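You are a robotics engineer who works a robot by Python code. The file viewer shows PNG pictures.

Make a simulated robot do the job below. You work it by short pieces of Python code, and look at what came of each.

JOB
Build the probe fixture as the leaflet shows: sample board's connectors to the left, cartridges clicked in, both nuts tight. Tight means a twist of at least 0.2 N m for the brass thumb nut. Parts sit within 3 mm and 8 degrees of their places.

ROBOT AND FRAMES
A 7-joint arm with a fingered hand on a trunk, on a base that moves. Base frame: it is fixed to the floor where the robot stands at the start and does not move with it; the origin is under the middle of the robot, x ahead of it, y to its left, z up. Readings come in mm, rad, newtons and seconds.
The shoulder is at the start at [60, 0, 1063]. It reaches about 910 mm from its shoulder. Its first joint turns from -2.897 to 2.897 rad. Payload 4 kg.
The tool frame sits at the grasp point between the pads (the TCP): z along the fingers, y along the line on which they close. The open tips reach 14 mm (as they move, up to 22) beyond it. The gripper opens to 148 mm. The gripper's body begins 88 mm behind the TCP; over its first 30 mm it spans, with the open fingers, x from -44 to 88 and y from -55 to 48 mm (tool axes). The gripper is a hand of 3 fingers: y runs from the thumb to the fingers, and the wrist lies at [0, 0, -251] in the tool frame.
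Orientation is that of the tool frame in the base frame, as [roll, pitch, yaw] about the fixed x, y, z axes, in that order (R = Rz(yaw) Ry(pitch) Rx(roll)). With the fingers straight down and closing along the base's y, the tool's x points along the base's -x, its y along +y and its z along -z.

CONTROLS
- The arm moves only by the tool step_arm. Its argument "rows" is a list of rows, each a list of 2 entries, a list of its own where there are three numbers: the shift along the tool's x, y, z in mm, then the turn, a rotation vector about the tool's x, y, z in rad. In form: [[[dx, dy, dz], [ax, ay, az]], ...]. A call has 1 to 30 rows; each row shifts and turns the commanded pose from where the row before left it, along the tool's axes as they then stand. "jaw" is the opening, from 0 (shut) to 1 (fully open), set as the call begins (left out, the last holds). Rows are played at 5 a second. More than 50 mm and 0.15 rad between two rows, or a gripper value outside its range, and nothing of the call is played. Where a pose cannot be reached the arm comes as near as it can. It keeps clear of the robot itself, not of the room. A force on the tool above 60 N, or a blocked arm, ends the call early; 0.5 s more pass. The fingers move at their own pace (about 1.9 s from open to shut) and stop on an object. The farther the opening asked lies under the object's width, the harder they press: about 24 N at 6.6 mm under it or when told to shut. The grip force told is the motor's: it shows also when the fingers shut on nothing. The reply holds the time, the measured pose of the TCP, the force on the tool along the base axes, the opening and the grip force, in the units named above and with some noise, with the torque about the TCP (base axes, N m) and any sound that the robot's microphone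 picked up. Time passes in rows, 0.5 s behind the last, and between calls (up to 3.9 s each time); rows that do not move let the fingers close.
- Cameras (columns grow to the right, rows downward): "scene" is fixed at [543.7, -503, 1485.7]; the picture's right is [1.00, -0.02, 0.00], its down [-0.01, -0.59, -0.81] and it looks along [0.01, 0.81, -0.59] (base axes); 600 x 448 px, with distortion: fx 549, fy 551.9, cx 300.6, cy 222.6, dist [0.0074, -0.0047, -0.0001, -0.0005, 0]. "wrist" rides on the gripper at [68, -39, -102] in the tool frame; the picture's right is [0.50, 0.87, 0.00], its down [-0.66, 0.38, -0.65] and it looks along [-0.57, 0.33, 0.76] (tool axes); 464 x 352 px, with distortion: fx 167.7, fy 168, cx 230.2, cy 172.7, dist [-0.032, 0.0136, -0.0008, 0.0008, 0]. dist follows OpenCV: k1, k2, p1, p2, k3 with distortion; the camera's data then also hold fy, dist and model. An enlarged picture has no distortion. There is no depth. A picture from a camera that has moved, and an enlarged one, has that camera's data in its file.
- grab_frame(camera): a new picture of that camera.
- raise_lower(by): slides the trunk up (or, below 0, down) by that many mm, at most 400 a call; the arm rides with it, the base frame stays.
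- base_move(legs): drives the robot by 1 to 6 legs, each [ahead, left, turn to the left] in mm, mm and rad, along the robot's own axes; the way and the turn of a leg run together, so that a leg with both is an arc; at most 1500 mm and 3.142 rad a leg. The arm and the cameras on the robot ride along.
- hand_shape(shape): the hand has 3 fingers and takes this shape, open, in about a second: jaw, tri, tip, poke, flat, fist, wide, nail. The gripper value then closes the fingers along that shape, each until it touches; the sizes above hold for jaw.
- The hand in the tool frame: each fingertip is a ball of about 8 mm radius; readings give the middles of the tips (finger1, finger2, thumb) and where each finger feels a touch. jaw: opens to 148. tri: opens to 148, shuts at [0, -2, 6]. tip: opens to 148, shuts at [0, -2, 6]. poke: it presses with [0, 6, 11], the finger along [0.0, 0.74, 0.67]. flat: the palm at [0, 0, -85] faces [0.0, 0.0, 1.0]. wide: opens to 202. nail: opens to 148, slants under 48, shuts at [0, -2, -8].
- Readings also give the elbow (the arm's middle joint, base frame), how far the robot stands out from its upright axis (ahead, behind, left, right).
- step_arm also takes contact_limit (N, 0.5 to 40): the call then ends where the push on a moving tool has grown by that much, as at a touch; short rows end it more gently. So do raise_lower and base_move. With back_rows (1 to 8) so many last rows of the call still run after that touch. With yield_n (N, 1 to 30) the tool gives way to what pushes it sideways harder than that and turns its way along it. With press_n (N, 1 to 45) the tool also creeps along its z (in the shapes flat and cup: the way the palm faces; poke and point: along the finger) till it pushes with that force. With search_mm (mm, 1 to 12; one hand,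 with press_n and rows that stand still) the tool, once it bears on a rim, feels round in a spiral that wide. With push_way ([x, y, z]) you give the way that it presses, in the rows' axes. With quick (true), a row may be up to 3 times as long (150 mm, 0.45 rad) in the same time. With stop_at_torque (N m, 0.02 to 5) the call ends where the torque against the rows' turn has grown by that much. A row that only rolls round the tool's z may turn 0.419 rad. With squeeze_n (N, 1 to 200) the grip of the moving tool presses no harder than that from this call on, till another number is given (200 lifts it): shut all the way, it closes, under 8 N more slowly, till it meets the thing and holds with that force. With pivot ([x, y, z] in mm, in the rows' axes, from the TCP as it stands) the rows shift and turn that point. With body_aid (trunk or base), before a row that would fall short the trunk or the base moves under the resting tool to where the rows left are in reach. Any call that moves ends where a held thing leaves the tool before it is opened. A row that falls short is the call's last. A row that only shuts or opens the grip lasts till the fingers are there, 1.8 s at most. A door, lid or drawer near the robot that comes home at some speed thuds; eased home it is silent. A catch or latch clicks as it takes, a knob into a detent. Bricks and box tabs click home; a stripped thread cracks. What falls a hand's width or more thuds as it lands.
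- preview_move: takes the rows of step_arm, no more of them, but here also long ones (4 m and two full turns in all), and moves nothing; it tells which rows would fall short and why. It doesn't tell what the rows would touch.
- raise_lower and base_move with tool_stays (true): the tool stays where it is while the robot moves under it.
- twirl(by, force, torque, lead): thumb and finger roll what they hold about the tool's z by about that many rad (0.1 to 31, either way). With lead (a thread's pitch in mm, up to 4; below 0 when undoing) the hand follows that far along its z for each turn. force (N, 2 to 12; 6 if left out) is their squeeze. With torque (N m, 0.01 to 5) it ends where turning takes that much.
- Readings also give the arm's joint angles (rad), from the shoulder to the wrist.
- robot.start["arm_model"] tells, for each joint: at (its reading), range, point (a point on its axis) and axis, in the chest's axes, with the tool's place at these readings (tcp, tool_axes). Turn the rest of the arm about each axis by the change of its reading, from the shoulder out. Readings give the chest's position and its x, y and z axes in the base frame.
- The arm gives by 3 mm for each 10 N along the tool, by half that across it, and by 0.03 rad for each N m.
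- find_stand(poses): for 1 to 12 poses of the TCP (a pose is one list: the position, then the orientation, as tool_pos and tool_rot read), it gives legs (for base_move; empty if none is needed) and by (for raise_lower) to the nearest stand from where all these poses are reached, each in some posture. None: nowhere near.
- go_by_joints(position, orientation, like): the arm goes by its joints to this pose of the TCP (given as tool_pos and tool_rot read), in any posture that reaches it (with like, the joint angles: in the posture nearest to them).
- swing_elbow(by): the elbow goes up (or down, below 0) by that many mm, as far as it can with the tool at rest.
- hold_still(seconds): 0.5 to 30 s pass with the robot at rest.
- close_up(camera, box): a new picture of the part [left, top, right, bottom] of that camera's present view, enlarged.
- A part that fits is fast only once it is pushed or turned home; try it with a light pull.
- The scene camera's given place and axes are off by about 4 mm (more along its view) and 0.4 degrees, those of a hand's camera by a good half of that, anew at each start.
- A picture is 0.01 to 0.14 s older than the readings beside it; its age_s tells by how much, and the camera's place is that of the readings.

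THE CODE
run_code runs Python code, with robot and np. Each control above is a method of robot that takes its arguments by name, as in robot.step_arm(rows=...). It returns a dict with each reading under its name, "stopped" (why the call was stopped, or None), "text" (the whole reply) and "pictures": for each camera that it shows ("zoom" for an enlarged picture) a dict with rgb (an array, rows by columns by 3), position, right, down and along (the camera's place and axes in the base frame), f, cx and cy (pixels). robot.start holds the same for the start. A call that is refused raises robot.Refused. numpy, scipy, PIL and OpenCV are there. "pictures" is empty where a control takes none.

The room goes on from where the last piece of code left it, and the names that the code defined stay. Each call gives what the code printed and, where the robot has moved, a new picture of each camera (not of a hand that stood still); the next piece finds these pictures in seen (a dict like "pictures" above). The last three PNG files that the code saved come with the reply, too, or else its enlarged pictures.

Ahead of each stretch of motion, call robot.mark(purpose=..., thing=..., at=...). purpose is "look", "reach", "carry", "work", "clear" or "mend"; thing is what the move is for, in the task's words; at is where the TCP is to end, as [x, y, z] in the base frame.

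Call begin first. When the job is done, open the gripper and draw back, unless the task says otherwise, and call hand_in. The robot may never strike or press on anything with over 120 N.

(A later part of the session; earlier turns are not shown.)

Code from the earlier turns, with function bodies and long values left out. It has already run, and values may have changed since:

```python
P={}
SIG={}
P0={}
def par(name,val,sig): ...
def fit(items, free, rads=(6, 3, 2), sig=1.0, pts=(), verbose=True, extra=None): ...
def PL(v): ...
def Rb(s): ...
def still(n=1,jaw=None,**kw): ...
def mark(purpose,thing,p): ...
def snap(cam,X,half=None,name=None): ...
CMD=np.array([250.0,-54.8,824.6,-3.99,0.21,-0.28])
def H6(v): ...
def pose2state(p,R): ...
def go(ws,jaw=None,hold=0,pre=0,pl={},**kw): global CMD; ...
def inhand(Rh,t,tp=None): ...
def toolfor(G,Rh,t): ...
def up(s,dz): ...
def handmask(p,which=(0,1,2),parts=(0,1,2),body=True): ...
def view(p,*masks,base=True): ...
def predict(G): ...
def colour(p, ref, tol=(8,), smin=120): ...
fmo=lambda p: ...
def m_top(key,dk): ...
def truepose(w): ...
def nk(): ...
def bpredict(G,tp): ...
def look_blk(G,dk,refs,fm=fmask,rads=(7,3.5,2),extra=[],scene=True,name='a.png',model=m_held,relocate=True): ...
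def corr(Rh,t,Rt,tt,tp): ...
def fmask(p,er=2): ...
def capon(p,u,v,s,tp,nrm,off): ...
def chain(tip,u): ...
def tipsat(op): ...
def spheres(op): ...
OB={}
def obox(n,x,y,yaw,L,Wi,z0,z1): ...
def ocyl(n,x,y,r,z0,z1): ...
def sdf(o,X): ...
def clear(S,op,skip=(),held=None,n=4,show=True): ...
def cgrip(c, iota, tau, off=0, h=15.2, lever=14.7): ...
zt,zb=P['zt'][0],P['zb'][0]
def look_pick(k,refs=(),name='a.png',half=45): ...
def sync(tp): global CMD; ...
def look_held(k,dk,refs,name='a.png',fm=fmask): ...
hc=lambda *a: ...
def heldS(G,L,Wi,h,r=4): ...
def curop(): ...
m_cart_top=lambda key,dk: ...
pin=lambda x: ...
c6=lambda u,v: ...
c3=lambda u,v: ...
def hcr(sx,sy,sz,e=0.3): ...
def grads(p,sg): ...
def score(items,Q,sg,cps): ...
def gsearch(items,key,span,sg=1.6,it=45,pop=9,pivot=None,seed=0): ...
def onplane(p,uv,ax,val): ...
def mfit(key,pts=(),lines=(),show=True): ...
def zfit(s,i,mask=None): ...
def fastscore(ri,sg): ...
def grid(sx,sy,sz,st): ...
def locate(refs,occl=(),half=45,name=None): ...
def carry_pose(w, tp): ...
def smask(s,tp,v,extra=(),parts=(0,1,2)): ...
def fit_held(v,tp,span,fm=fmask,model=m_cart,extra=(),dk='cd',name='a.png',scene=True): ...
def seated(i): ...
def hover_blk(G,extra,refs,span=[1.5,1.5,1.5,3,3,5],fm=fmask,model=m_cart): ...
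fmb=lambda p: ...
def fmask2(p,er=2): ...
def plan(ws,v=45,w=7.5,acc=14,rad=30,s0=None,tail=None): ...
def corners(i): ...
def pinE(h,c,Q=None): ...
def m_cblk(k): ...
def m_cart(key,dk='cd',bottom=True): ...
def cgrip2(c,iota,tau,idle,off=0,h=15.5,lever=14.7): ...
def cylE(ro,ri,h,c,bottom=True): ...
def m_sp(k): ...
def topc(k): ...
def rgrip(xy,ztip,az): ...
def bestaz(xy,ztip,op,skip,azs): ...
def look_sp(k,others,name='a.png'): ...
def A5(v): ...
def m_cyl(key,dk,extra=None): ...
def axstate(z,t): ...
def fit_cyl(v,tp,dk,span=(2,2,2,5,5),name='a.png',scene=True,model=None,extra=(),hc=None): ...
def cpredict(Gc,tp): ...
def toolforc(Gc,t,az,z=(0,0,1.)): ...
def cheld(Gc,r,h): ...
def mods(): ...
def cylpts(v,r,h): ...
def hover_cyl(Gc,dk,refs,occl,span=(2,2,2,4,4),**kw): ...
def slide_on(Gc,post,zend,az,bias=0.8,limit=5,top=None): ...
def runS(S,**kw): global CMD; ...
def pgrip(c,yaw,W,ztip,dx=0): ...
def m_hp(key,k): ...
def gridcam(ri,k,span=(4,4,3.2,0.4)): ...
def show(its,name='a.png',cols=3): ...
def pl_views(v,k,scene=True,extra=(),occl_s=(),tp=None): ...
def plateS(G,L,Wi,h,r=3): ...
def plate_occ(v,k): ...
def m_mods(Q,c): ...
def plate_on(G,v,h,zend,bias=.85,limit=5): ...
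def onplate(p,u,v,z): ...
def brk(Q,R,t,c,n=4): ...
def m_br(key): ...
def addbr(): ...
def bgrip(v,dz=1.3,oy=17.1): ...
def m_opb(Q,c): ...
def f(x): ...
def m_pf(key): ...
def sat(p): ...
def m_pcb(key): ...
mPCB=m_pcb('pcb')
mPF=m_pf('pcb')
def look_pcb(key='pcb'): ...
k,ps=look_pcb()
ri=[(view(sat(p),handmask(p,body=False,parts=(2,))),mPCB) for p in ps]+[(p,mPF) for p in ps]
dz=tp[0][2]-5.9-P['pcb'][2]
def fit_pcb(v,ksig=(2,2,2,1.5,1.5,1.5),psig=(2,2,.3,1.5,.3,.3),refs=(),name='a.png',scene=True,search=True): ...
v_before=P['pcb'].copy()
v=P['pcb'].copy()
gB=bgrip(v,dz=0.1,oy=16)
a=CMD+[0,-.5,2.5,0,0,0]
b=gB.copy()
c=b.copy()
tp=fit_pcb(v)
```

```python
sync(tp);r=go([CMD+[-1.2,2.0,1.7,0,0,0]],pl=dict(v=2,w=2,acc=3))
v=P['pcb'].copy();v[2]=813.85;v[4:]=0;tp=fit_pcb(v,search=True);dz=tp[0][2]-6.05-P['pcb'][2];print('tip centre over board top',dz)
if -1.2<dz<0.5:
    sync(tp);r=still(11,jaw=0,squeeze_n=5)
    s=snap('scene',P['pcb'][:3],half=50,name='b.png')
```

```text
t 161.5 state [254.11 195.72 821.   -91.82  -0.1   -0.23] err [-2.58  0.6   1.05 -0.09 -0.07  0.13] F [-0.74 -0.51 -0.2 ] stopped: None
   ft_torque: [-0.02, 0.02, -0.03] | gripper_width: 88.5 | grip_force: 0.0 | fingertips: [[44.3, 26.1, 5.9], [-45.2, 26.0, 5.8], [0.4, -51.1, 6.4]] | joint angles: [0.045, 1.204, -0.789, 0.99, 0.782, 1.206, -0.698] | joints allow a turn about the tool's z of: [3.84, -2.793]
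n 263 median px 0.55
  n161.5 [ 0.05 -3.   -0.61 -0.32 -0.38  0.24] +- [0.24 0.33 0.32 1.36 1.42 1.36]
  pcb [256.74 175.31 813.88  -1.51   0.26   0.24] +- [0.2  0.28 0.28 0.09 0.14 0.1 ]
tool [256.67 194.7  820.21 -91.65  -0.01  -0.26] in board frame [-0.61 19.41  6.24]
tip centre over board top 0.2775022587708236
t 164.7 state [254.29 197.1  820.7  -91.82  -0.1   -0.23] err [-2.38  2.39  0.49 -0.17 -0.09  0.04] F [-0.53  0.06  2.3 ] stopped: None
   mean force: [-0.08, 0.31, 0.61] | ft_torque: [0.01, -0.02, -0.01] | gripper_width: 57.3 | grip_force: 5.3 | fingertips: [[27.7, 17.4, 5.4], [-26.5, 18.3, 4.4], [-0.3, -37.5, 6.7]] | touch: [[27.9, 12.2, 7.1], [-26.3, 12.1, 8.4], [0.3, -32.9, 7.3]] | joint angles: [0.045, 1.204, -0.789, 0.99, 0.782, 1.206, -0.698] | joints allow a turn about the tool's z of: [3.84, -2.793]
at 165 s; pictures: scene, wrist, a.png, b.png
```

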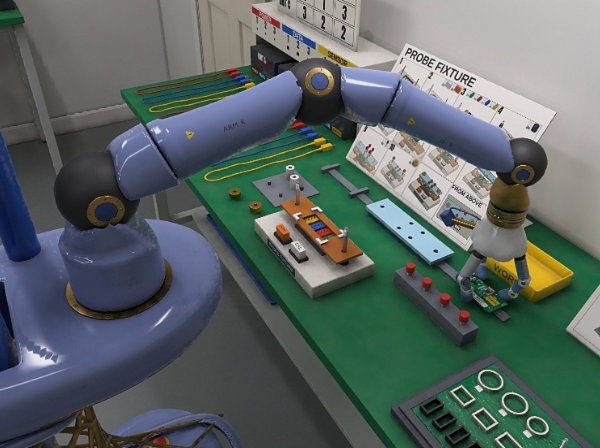

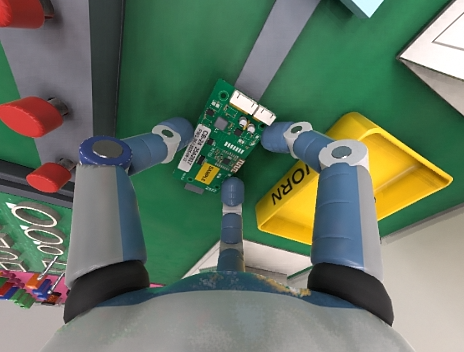

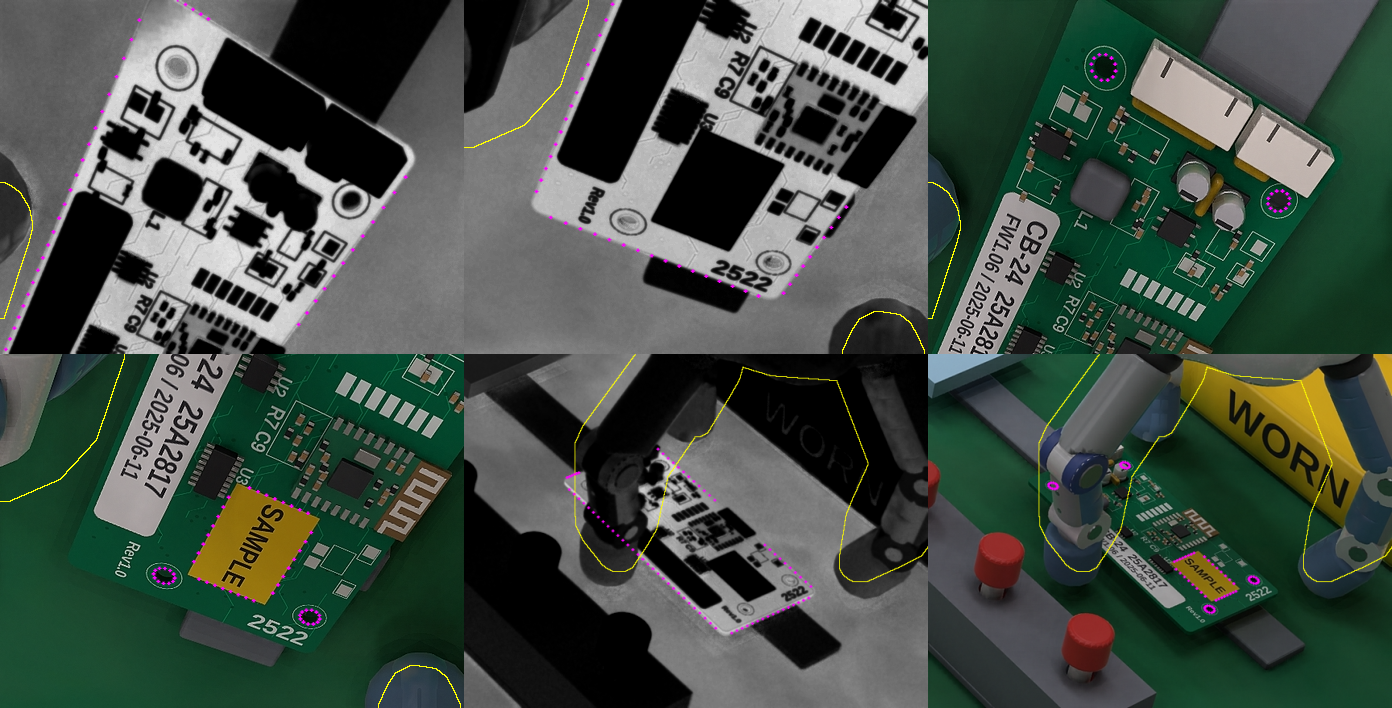

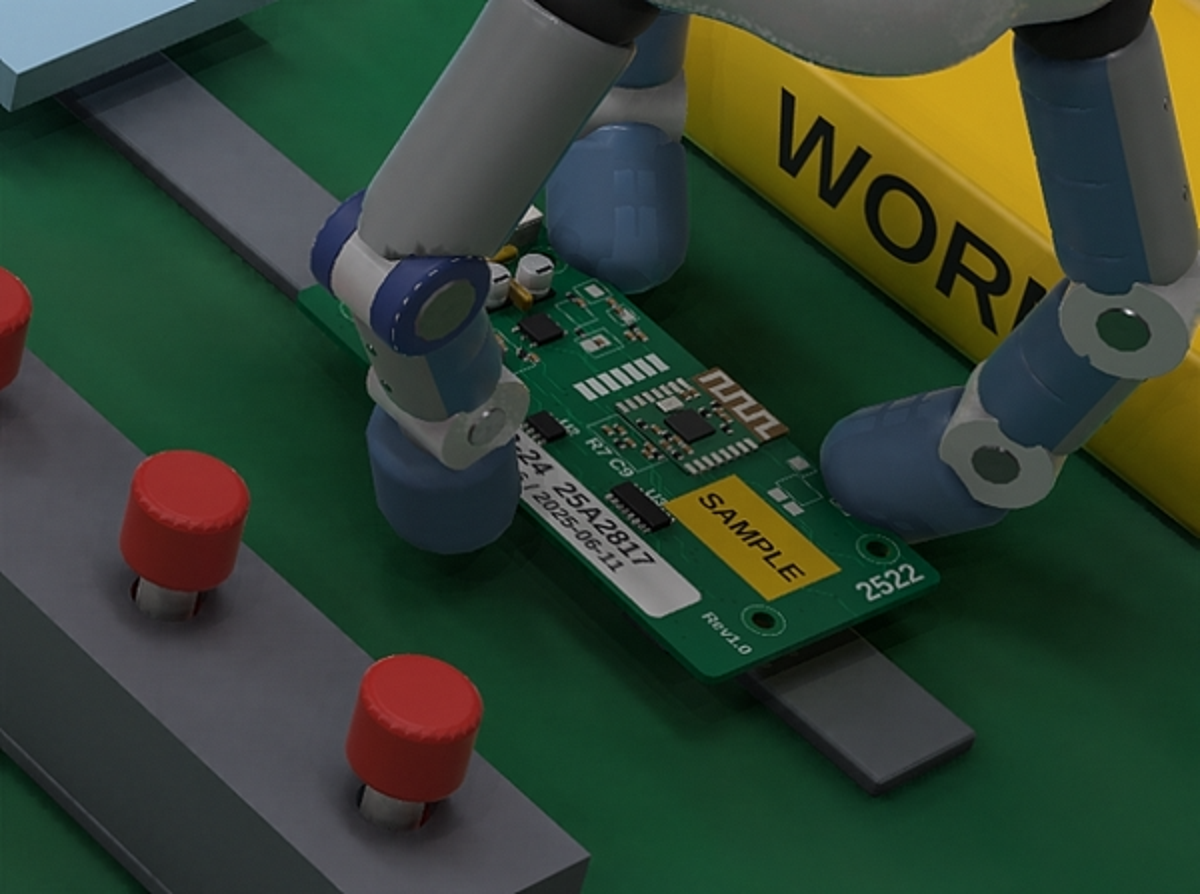

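```python
v=P['pcb'].copy();v[1]+=9;v[2]=813.85;v[4:]=0;tp=fit_pcb(v,psig=(2,2,.5,1.5,1,1));G=inhand(*H6(P['pcb']),tp);print(G[1])
sync(tp);mark('carry','sample board',np.r_[P['op'][:2]+[0,10],zb+38])
r=go([up(CMD,8)],pl=dict(v=4,w=2,acc=3),hold=1)
tp=fit_pcb(bpredict(G,(CMD[:3],Rb(CMD))),psig=(2,2,2,1.5,2,2),name='b.png');G2=inhand(*H6(P['pcb']),tp);print(G2[1])
```

```text
n 227 median px 0.35
  n164.7 [ 0.37 -3.26  0.46  0.4  -0.33 -0.  ] +- [0.3  0.47 0.47 1.41 1.44 1.39]
  pcb [255.72 183.55 813.82  -2.16   0.18   0.02] +- [0.29 0.42 0.44 0.09 0.16 0.12]
tool [256.16 194.71 821.34 -91.74   0.07  -0.37] in board frame [ 0.01 11.19  7.48]
[  0.14 -11.18   7.5 ]
t 165.9 state [254.26 197.46 828.1  -91.82  -0.1   -0.23] err [-1.9   2.75 -1.24 -0.08 -0.16  0.14] F [-0.09  0.05 -1.2 ] stopped: None
   ft_torque: [0.0, 0.03, -0.01] | gripper_width: 47.7 | grip_force: 4.7 | fingertips: [[24.7, 14.4, 4.6], [-22.8, 14.3, 4.9], [-0.5, -31.9, 6.5]] | touch: [[26.7, 11.5, 11.4], [-23.5, 9.6, 11.5], [-3.3, -33.9, 14.6]] | joint angles: [0.044, 1.192, -0.791, 0.988, 0.777, 1.218, -0.695] | joints allow a turn about the tool's z of: [3.84, -2.793]
n 105 median px 0.59
  n165.9 [ 1.8   0.2   1.41  0.   -0.29  0.1 ] +- [0.5  0.86 0.9  1.46 1.47 1.44]
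  pcb [257.88 182.93 819.48   0.09  -0.09  -0.21] +- [0.56 0.81 0.83 0.11 0.32 0.17]
tool [253.96 197.77 828.87 -91.68   0.01  -0.29] in board frame [-3.86 14.83  9.42]
[ -4.3  -14.72   9.4 ]
at 166 s; pictures: scene, wrist, a.png, b.png
```

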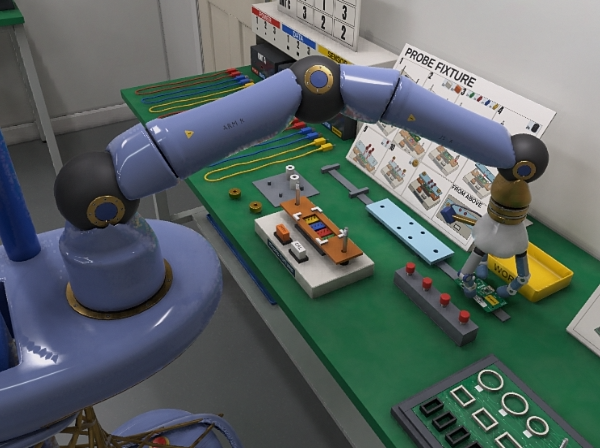

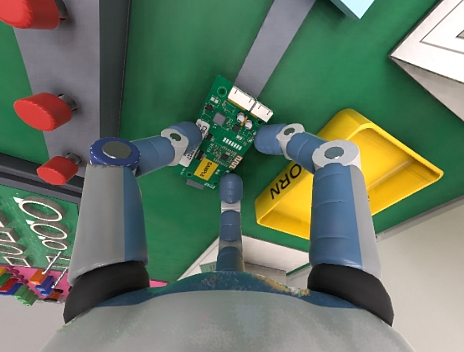

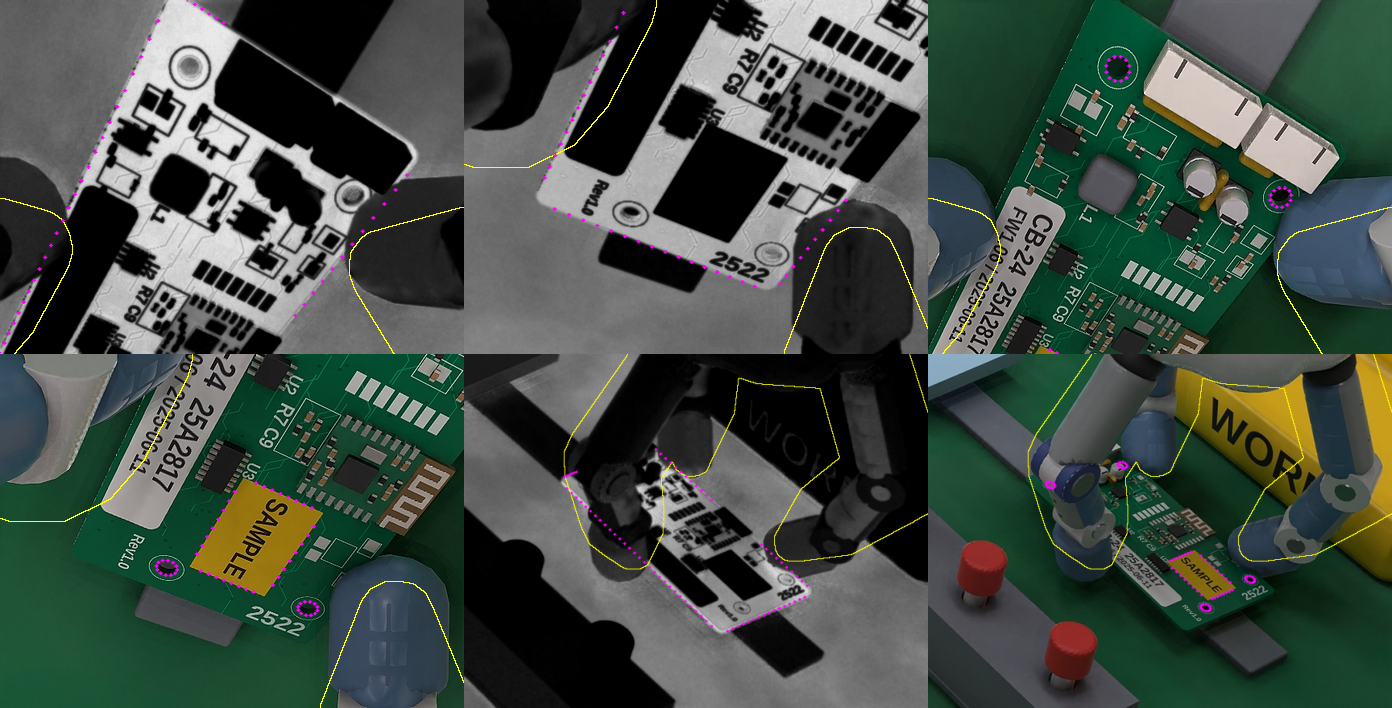

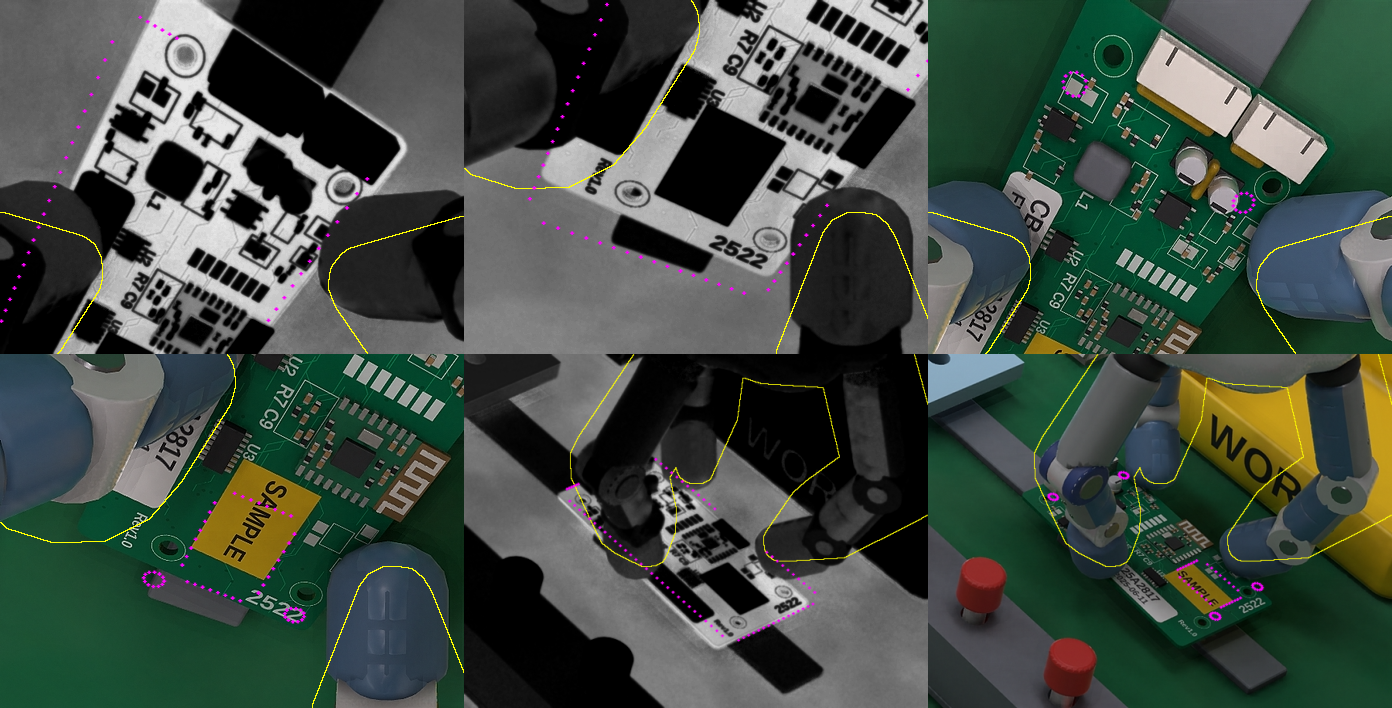

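```python
q=snap('scene',[256,183,815],half=50,name='b.png');hm=handmask(q);its=[(view(sat(q),hm),mPCB),(view(q,hm),mPF)]
par('pcb',[255.7,183,815.5,-2,4,0],[3,3,2,2,4,2])
gsearch(its,'pcb',[3,3,2,2,5,2],it=40,pop=8);print(P['pcb'])
tp=fit_pcb(P['pcb'].copy(),psig=(2,2,2,1.5,2,2))
```

```text
[254.98 181.97 815.52  -1.26   2.31   0.77]
n 237 median px 0.4
  n165.9 [ 0.5  -2.65  0.23 -0.04 -0.38  0.22] +- [0.42 0.74 0.76 1.4  1.43 1.35]
  pcb [255.16 182.3  815.52  -2.16   3.22   0.11] +- [0.49 0.7  0.73 0.09 0.17 0.11]
tool [255.84 195.27 827.69 -91.68   0.02  -0.29] in board frame [ 0.14 13.65 11.43]
at 166 s; pictures: b.png, a.png
```

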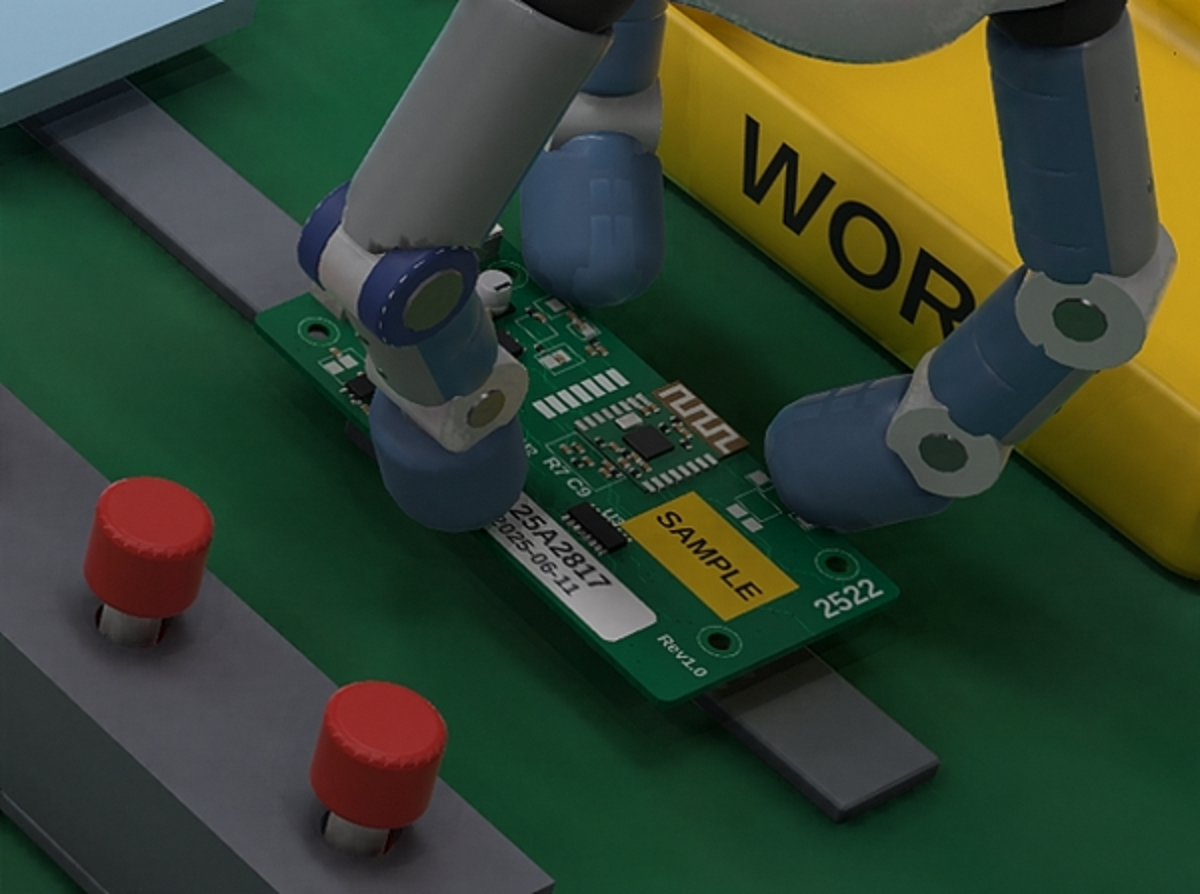

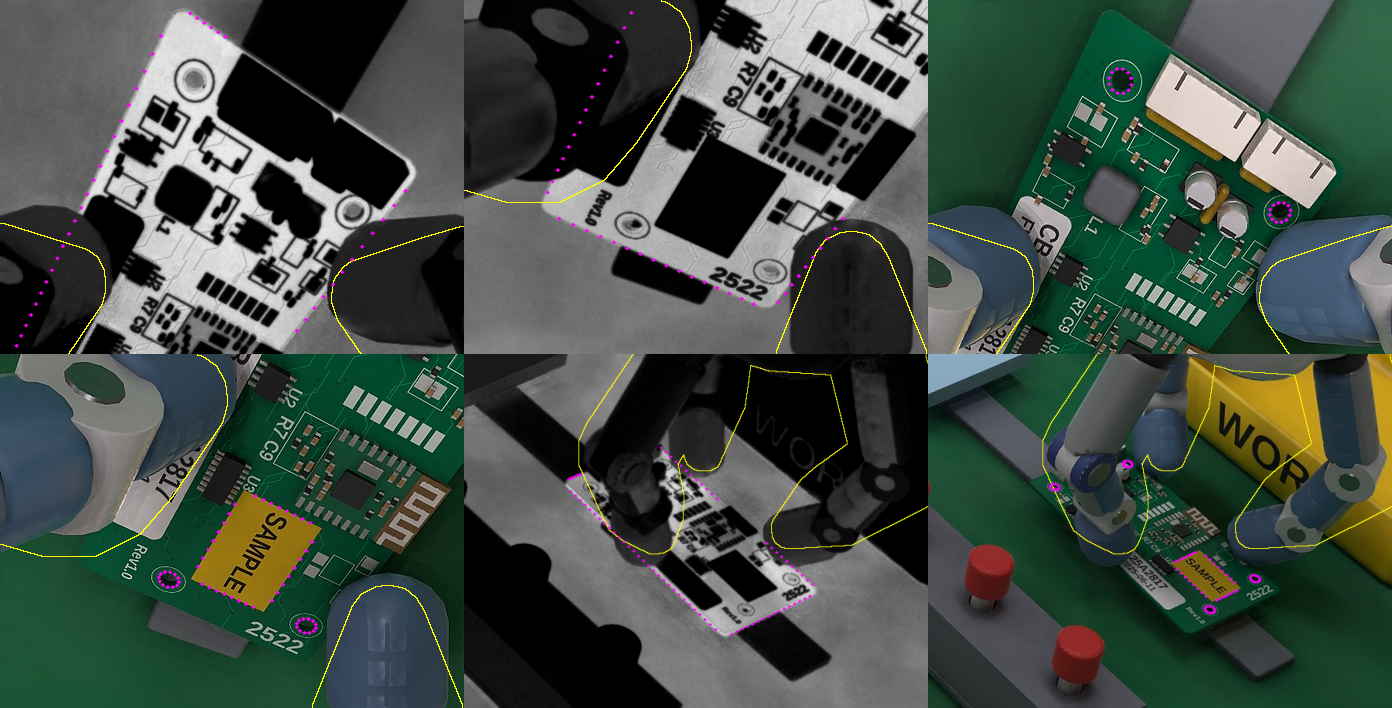

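```python
sync(tp);mark('mend','sample board',[255.3,192.7,818.9])
gB=np.array([255.5,192.7,818.9,-91.5,0,0])
a=CMD+[0,0,1.2,0,0,0];b=gB.copy();b[2]=a[2];c=gB.copy();c[2]+=1.7
r=go([a,b,c],jaw=89,pl=dict(v=3,w=2,acc=2,rad=2),contact_limit=5)
q=snap('scene',[256,183,815],half=50);hm=handmask(q);its=[(view(sat(q),hm),mPCB),(view(q,hm),mPF)]
par('pcb',[255.7,179,813.85,-2,0,0],[3,3,.3,2,.3,.3]);gsearch(its,'pcb',[3,6,.1,4,.1,.1],it=30,pop=7)
tp=fit_pcb(P['pcb'].copy());print('tip centre over board top',tp[0][2]-5.9-P['pcb'][2])
```

```text
t 168.0 state [252.39 194.04 821.4  -91.64  -0.09   0.12] err [-3.11  1.34  0.8  -0.14 -0.09  0.12] F [-0.06 -0.53  0.3 ] stopped: None
   ft_torque: [-0.01, -0.03, 0.0] | gripper_width: 88.7 | grip_force: 0.1 | fingertips: [[45.2, 26.0, 5.8], [-45.5, 25.6, 5.8], [-0.3, -51.4, 5.9]] | joint angles: [0.047, 1.196, -0.782, 0.998, 0.778, 1.21, -0.702] | joints allow a turn about the tool's z of: [3.84, -2.967]
n 270 median px 0.37
  n168.0 [ 0.32 -2.9   0.67  0.21 -0.2   0.52] +- [0.24 0.33 0.32 1.37 1.43 1.36]
  pcb [255.76 181.11 813.87  -2.89   0.18  -0.05] +- [0.19 0.28 0.29 0.09 0.14 0.11]
tool [254.99 192.34 822.07 -91.6   -0.12   0.1 ] in board frame [-1.32 11.2   8.16]
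tip centre over board top 2.2985042513785174
at 168 s; pictures: scene, wrist, a.png
```

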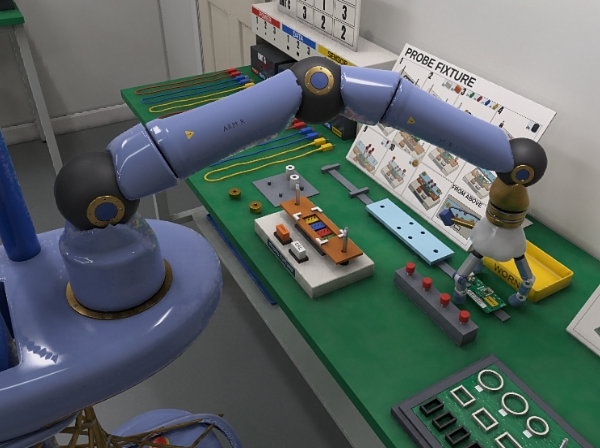

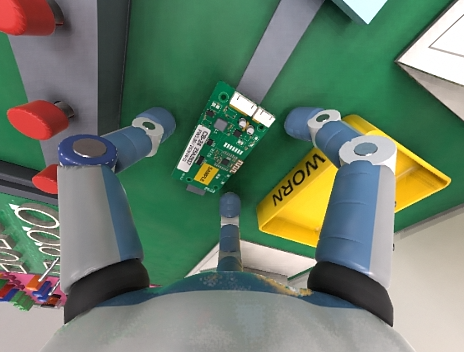

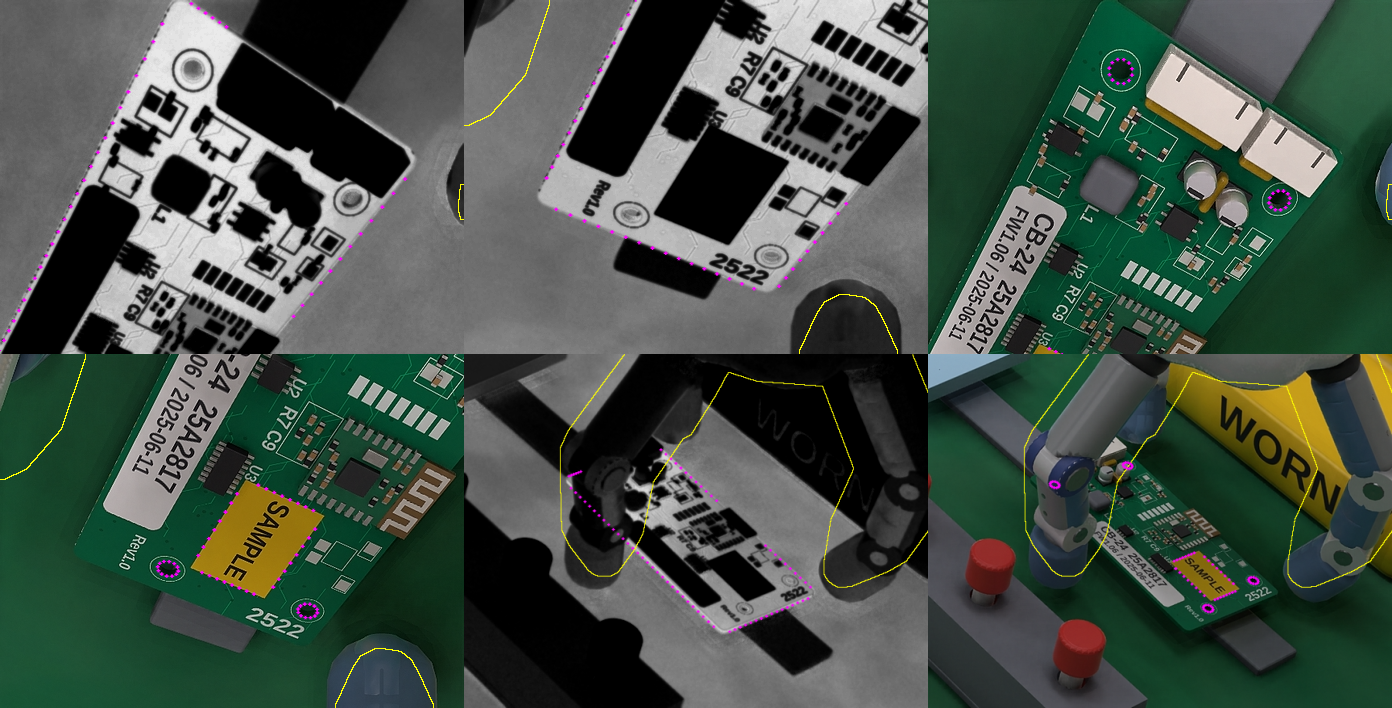

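```python
sync(tp);r=go([CMD+[.7,-.3,-3.1,-0.6,0,0]],pl=dict(v=2,w=2,acc=3))
v=P['pcb'].copy();v[2]=813.85;v[4:]=0;tp=fit_pcb(v);dz=tp[0][2]-5.9-P['pcb'][2];print('tip centre over board top',dz)
if -1.9<dz<-0.5:
    sync(tp);r=still(8,jaw=56,squeeze_n=3)
    s=snap('scene',P['pcb'][:3],half=50,name='b.png')
```

```text
t 168.9 state [252.48 194.21 818.5  -92.16  -0.08   0.18] err [-3.21  2.17 -0.47  0.04  0.03  0.07] F [-1.72  0.6  -0.8 ] stopped: None
   ft_torque: [0.0, 0.02, 0.0] | gripper_width: 88.7 | grip_force: 0.0 | fingertips: [[45.2, 26.0, 5.8], [-45.5, 25.6, 5.8], [-0.3, -51.4, 5.9]] | joint angles: [0.049, 1.201, -0.78, 0.998, 0.78, 1.204, -0.695] | joints allow a turn about the tool's z of: [3.84, -2.967]
n 267 median px 0.44
  n168.9 [ 0.35 -3.29 -0.35  0.71 -0.11 -0.34] +- [0.24 0.33 0.32 1.38 1.43 1.37]
  pcb [255.76 181.22 813.89  -3.09   0.24  -0.  ] +- [0.2  0.28 0.29 0.09 0.15 0.11]
tool [255.9  192.21 818.96 -92.26  -0.08   0.19] in board frame [-0.46 11.01  5.03]
tip centre over board top -0.8236266267130077
t 171.2 state [252.35 194.17 818.5  -92.16  -0.08   0.18] err [-3.55  1.96 -0.46  0.1  -0.01 -0.02] F [ 0.3  -0.28 -0.1 ] stopped: None
   mean force: [-0.13, 0.14, 0.12] | ft_torque: [0.01, 0.03, 0.02] | gripper_width: 59.9 | grip_force: 3.1 | fingertips: [[30.7, 19.3, 5.9], [-32.2, 18.8, 6.0], [-0.6, -38.6, 6.2]] | touch: [[31.8, 11.7, 6.2], [-32.2, 13.4, 6.5], [-0.2, -33.1, 5.5]] | joint angles: [0.049, 1.201, -0.78, 0.998, 0.78, 1.204, -0.695] | joints allow a turn about the tool's z of: [3.84, -2.967]
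at 171 s; pictures: scene, wrist, a.png, b.png
```

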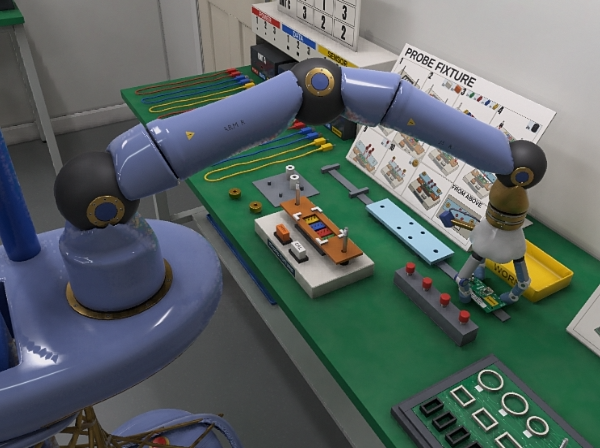

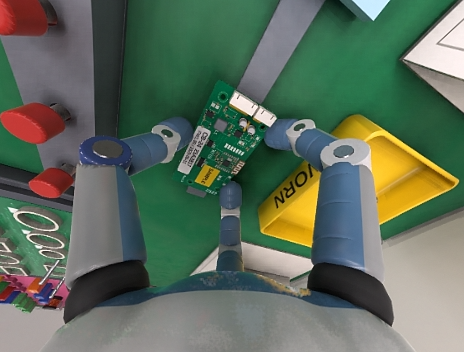

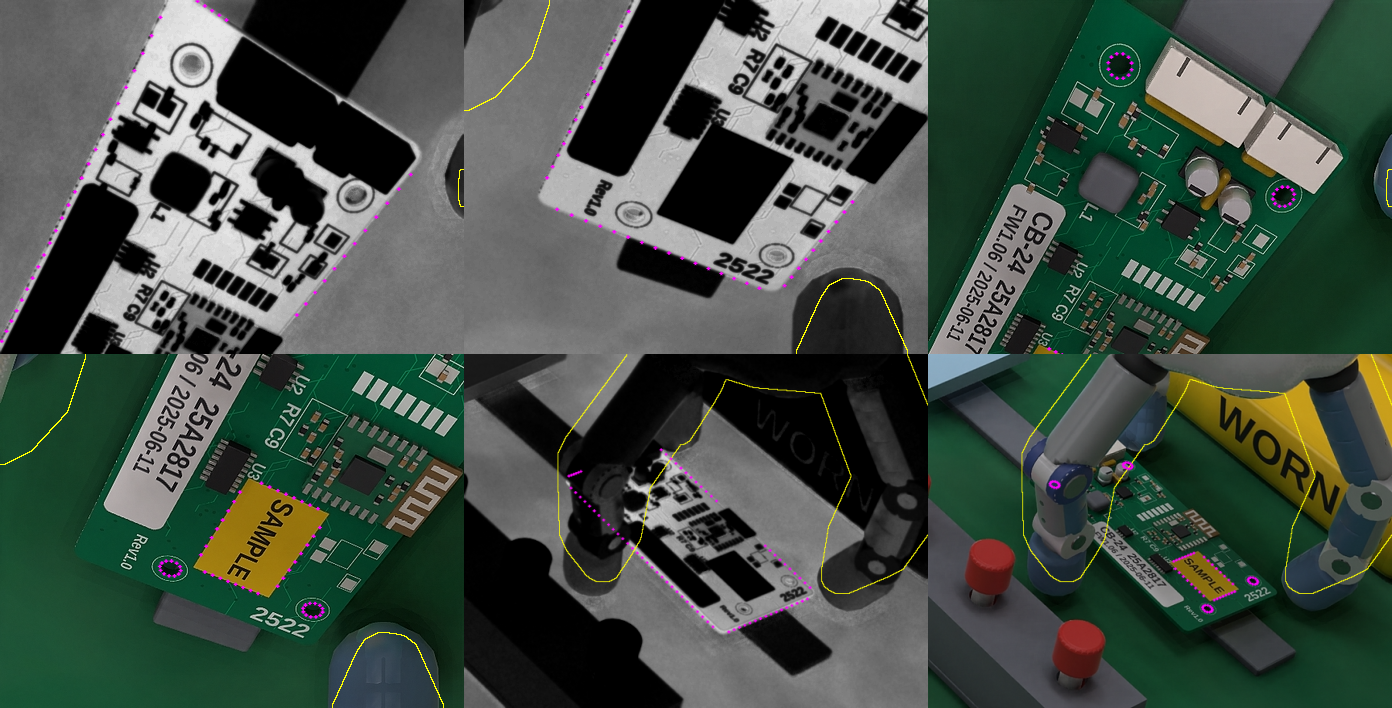

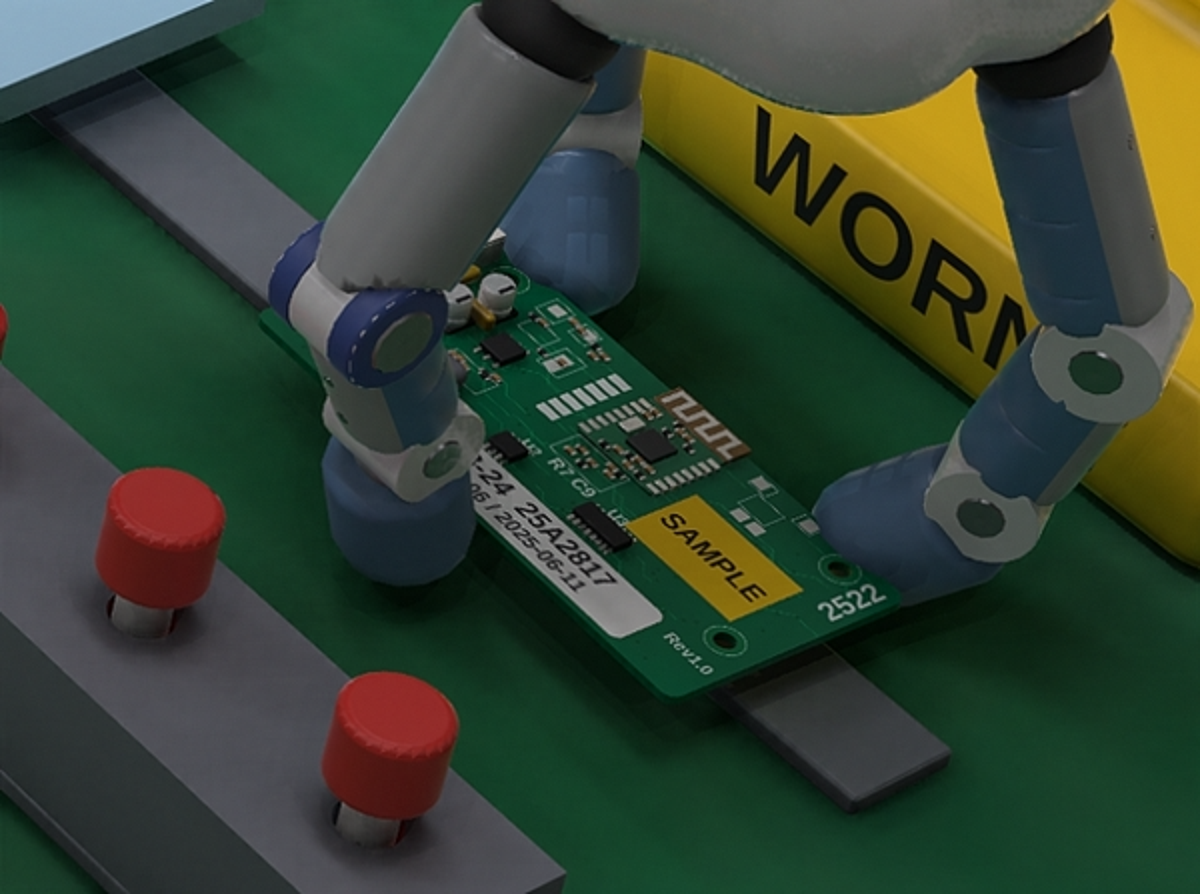

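```python
v=P['pcb'].copy();v[1]+=1;v[2]=813.85;v[4:]=0;tp=fit_pcb(v,psig=(2,2,.5,1.5,1,1));G=inhand(*H6(P['pcb']),tp);print(G[1])
sync(tp);mark('carry','sample board',np.r_[P['op'][:2]+[0,10],zb+44])
r=go([up(CMD,10)],pl=dict(v=4,w=2,acc=3))
tp=fit_pcb(bpredict(G,(CMD[:3],Rb(CMD))),psig=(2,2,2,1.5,2,2),name='b.png');G2=inhand(*H6(P['pcb']),tp);print(G2[1])
```

```text
n 231 median px 0.41
  n171.2 [ 0.55 -3.1  -0.41  0.82 -0.22 -0.66] +- [0.3  0.47 0.47 1.42 1.45 1.39]
  pcb [255.16 181.41 813.87  -2.25   0.18   0.14] +- [0.29 0.43 0.45 0.09 0.17 0.13]
tool [255.77 192.41 818.8  -92.26  -0.06   0.2 ] in board frame [ 0.17 11.03  4.9 ]
[  0.16 -11.01   4.95]
t 172.3 state [251.52 192.46 830.3  -92.16  -0.08   0.18] err [-4.25  0.05  1.5   0.1  -0.02 -0.03] F [ 0.13 -0.18 -0.2 ] stopped: None
   ft_torque: [0.05, 0.03, -0.02] | gripper_width: 60.1 | grip_force: 3.2 | fingertips: [[31.0, 19.6, 4.5], [-32.2, 18.8, 6.0], [-0.6, -38.6, 6.2]] | touch: [[31.8, 12.1, 5.4], [-32.4, 12.5, 6.9], [0.1, -33.1, 6.1]] | joint angles: [0.047, 1.183, -0.784, 1.002, 0.771, 1.216, -0.693] | joints allow a turn about the tool's z of: [3.84, -2.967]
n 236 median px 0.4
  n172.3 [ 0.85 -2.9   0.52  0.68 -0.42 -0.66] +- [0.49 0.88 0.87 1.39 1.45 1.35]
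  pcb [255.23 180.97 823.64  -2.05   0.42   0.3 ] +- [0.56 0.83 0.87 0.09 0.17 0.12]
tool [255.95 192.13 828.6  -92.31  -0.04   0.16] in board frame [ 0.29 11.21  4.88]
[  0.25 -11.17   4.97]
at 172 s; pictures: scene, wrist, a.png, b.png
```

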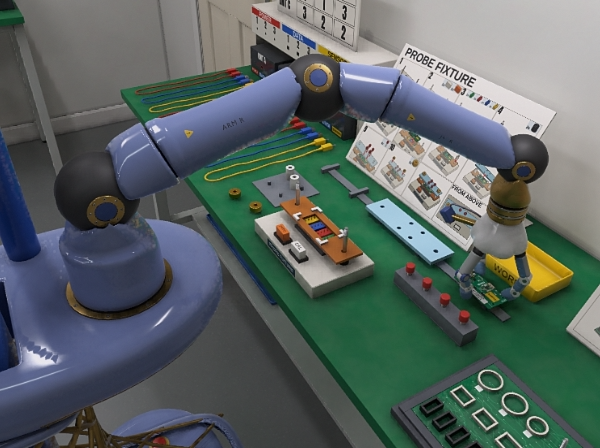

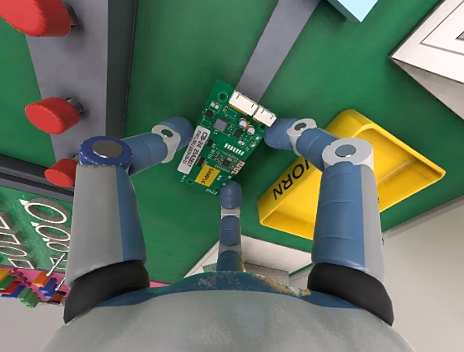

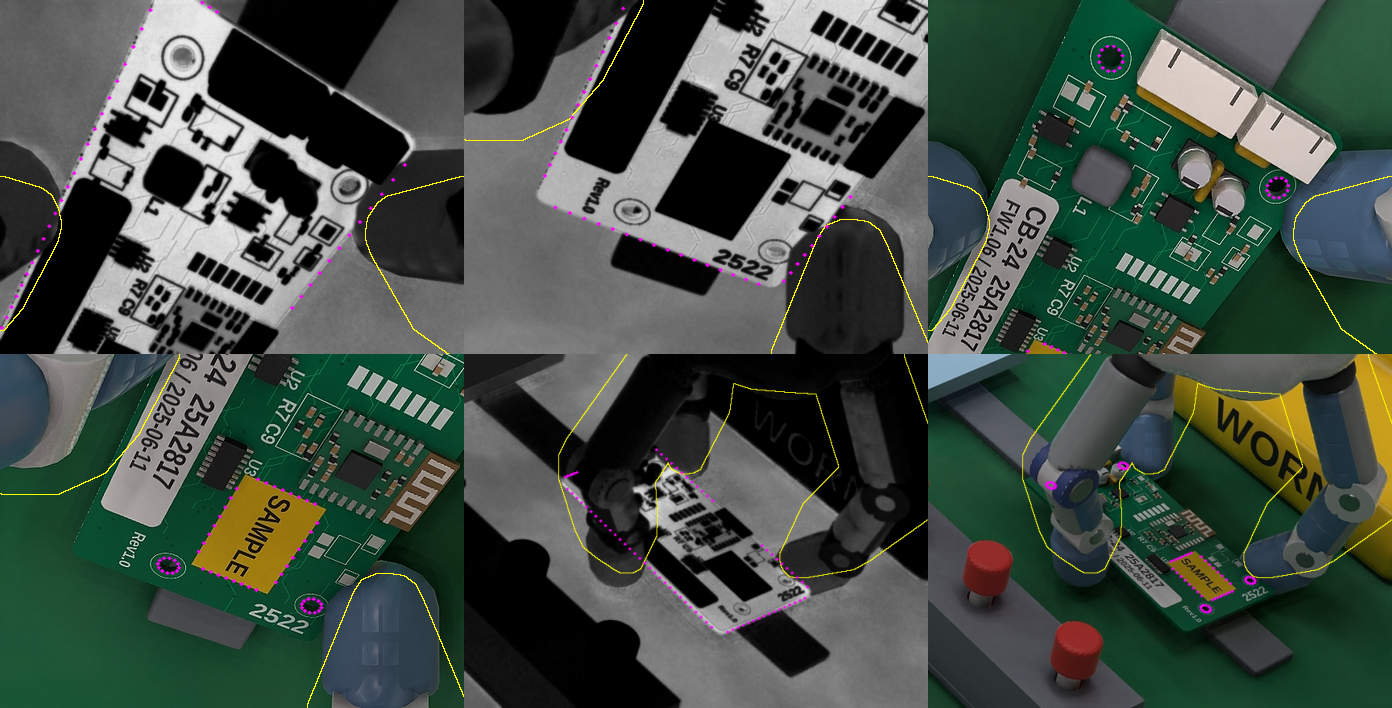

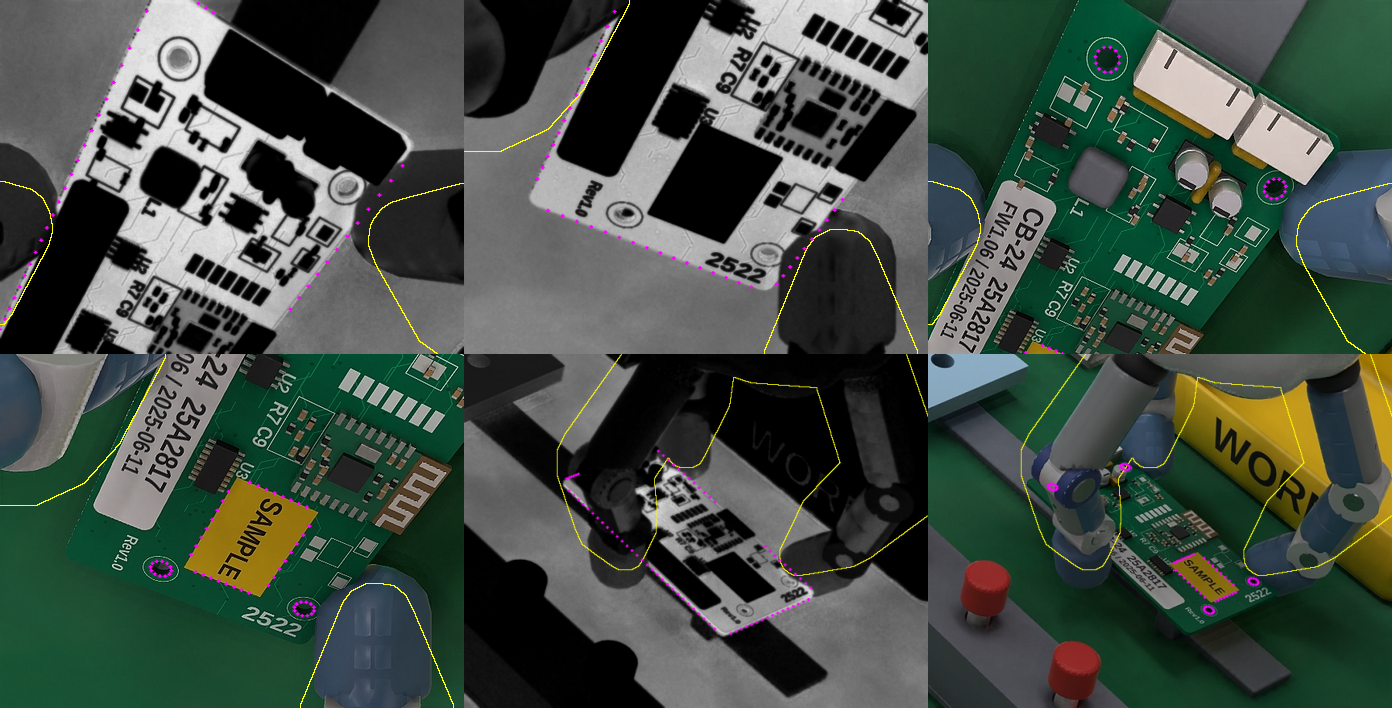

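```python
sync(tp);G=G2
Rop,top_=PL(P['op']);print(top_)
hv=toolfor(G,Rop,top_+[0,0,17+1.6]);print(hv)
w=[up(CMD,55),np.r_[60,125,900,hv[3:]],np.r_[hv[0],40,900,hv[3:]],up(hv,15),hv]
PLS=dict(v=36,acc=9,rad=35,tail=(6,3))
S=plan(w,s0=CMD,**PLS);print(S.round(0)[:,:3].T)
c=clear(S[2:],60,skip=('pcb',),held=plateS(G,90,45,1.6,1))
```

```text
[  2.03   0.08 856.29]
[  2.19  11.29 879.77 -89.64  -0.45  -0.17]
[[256. 256. 256. 254. 232. 200. 167. 134. 101.  69.  44.  24.   8.   2.   2.   2.   2.   2.]
 [192. 192. 192. 191. 184. 173. 162. 150. 139. 125. 101.  72.  46.  24.  12.  11.  11.  11.]
 [829. 833. 846. 868. 885. 888. 891. 894. 897. 899. 900. 900. 899. 897. 891. 885. 882. 880.]]
  clearance [(4.2, 'brS-11', 'f0.2', np.float64(15.0)), (4.2, 'brS11', 'f1.2', np.float64(15.0)), (9.1, 'brE11', 'f1.2', np.float64(15.0)), (9.1, 'op', 'f0.2', np.float64(15.0))]
at 172 s; pictures: none, as the robot has not moved
```

```python
hv[2]+=1.5;w=[up(CMD,55),np.r_[60,125,900,hv[3:]],np.r_[hv[0],40,900,hv[3:]],up(hv,15),hv]
r=go(w,pl=PLS)
del OB['pcb']
s=snap('scene',top_+[0,0,12],half=50,name='b.png')
```

```text
t 176.0 state [ -0.6   11.61 880.6  -89.7   -0.78  -0.12] err [-2.79  0.32 -0.67 -0.05 -0.32  0.05] F [-0.29 -0.53  0.1 ] stopped: None
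   ft_torque: [0.0, 0.02, 0.0] | gripper_width: 60.0 | grip_force: 2.5 | fingertips: [[31.0, 19.6, 4.5], [-32.2, 18.8, 6.0], [-0.6, -38.6, 6.2]] | touch: [[31.3, 11.9, 5.2], [-32.0, 12.7, 5.9], [0.8, -33.5, 5.9]] | joint angles: [-0.843, 0.595, -0.962, 2.079, 0.67, 0.829, -0.529] | joints allow a turn about the tool's z of: [4.014, -4.014]
at 176 s; pictures: scene, wrist, b.png
```

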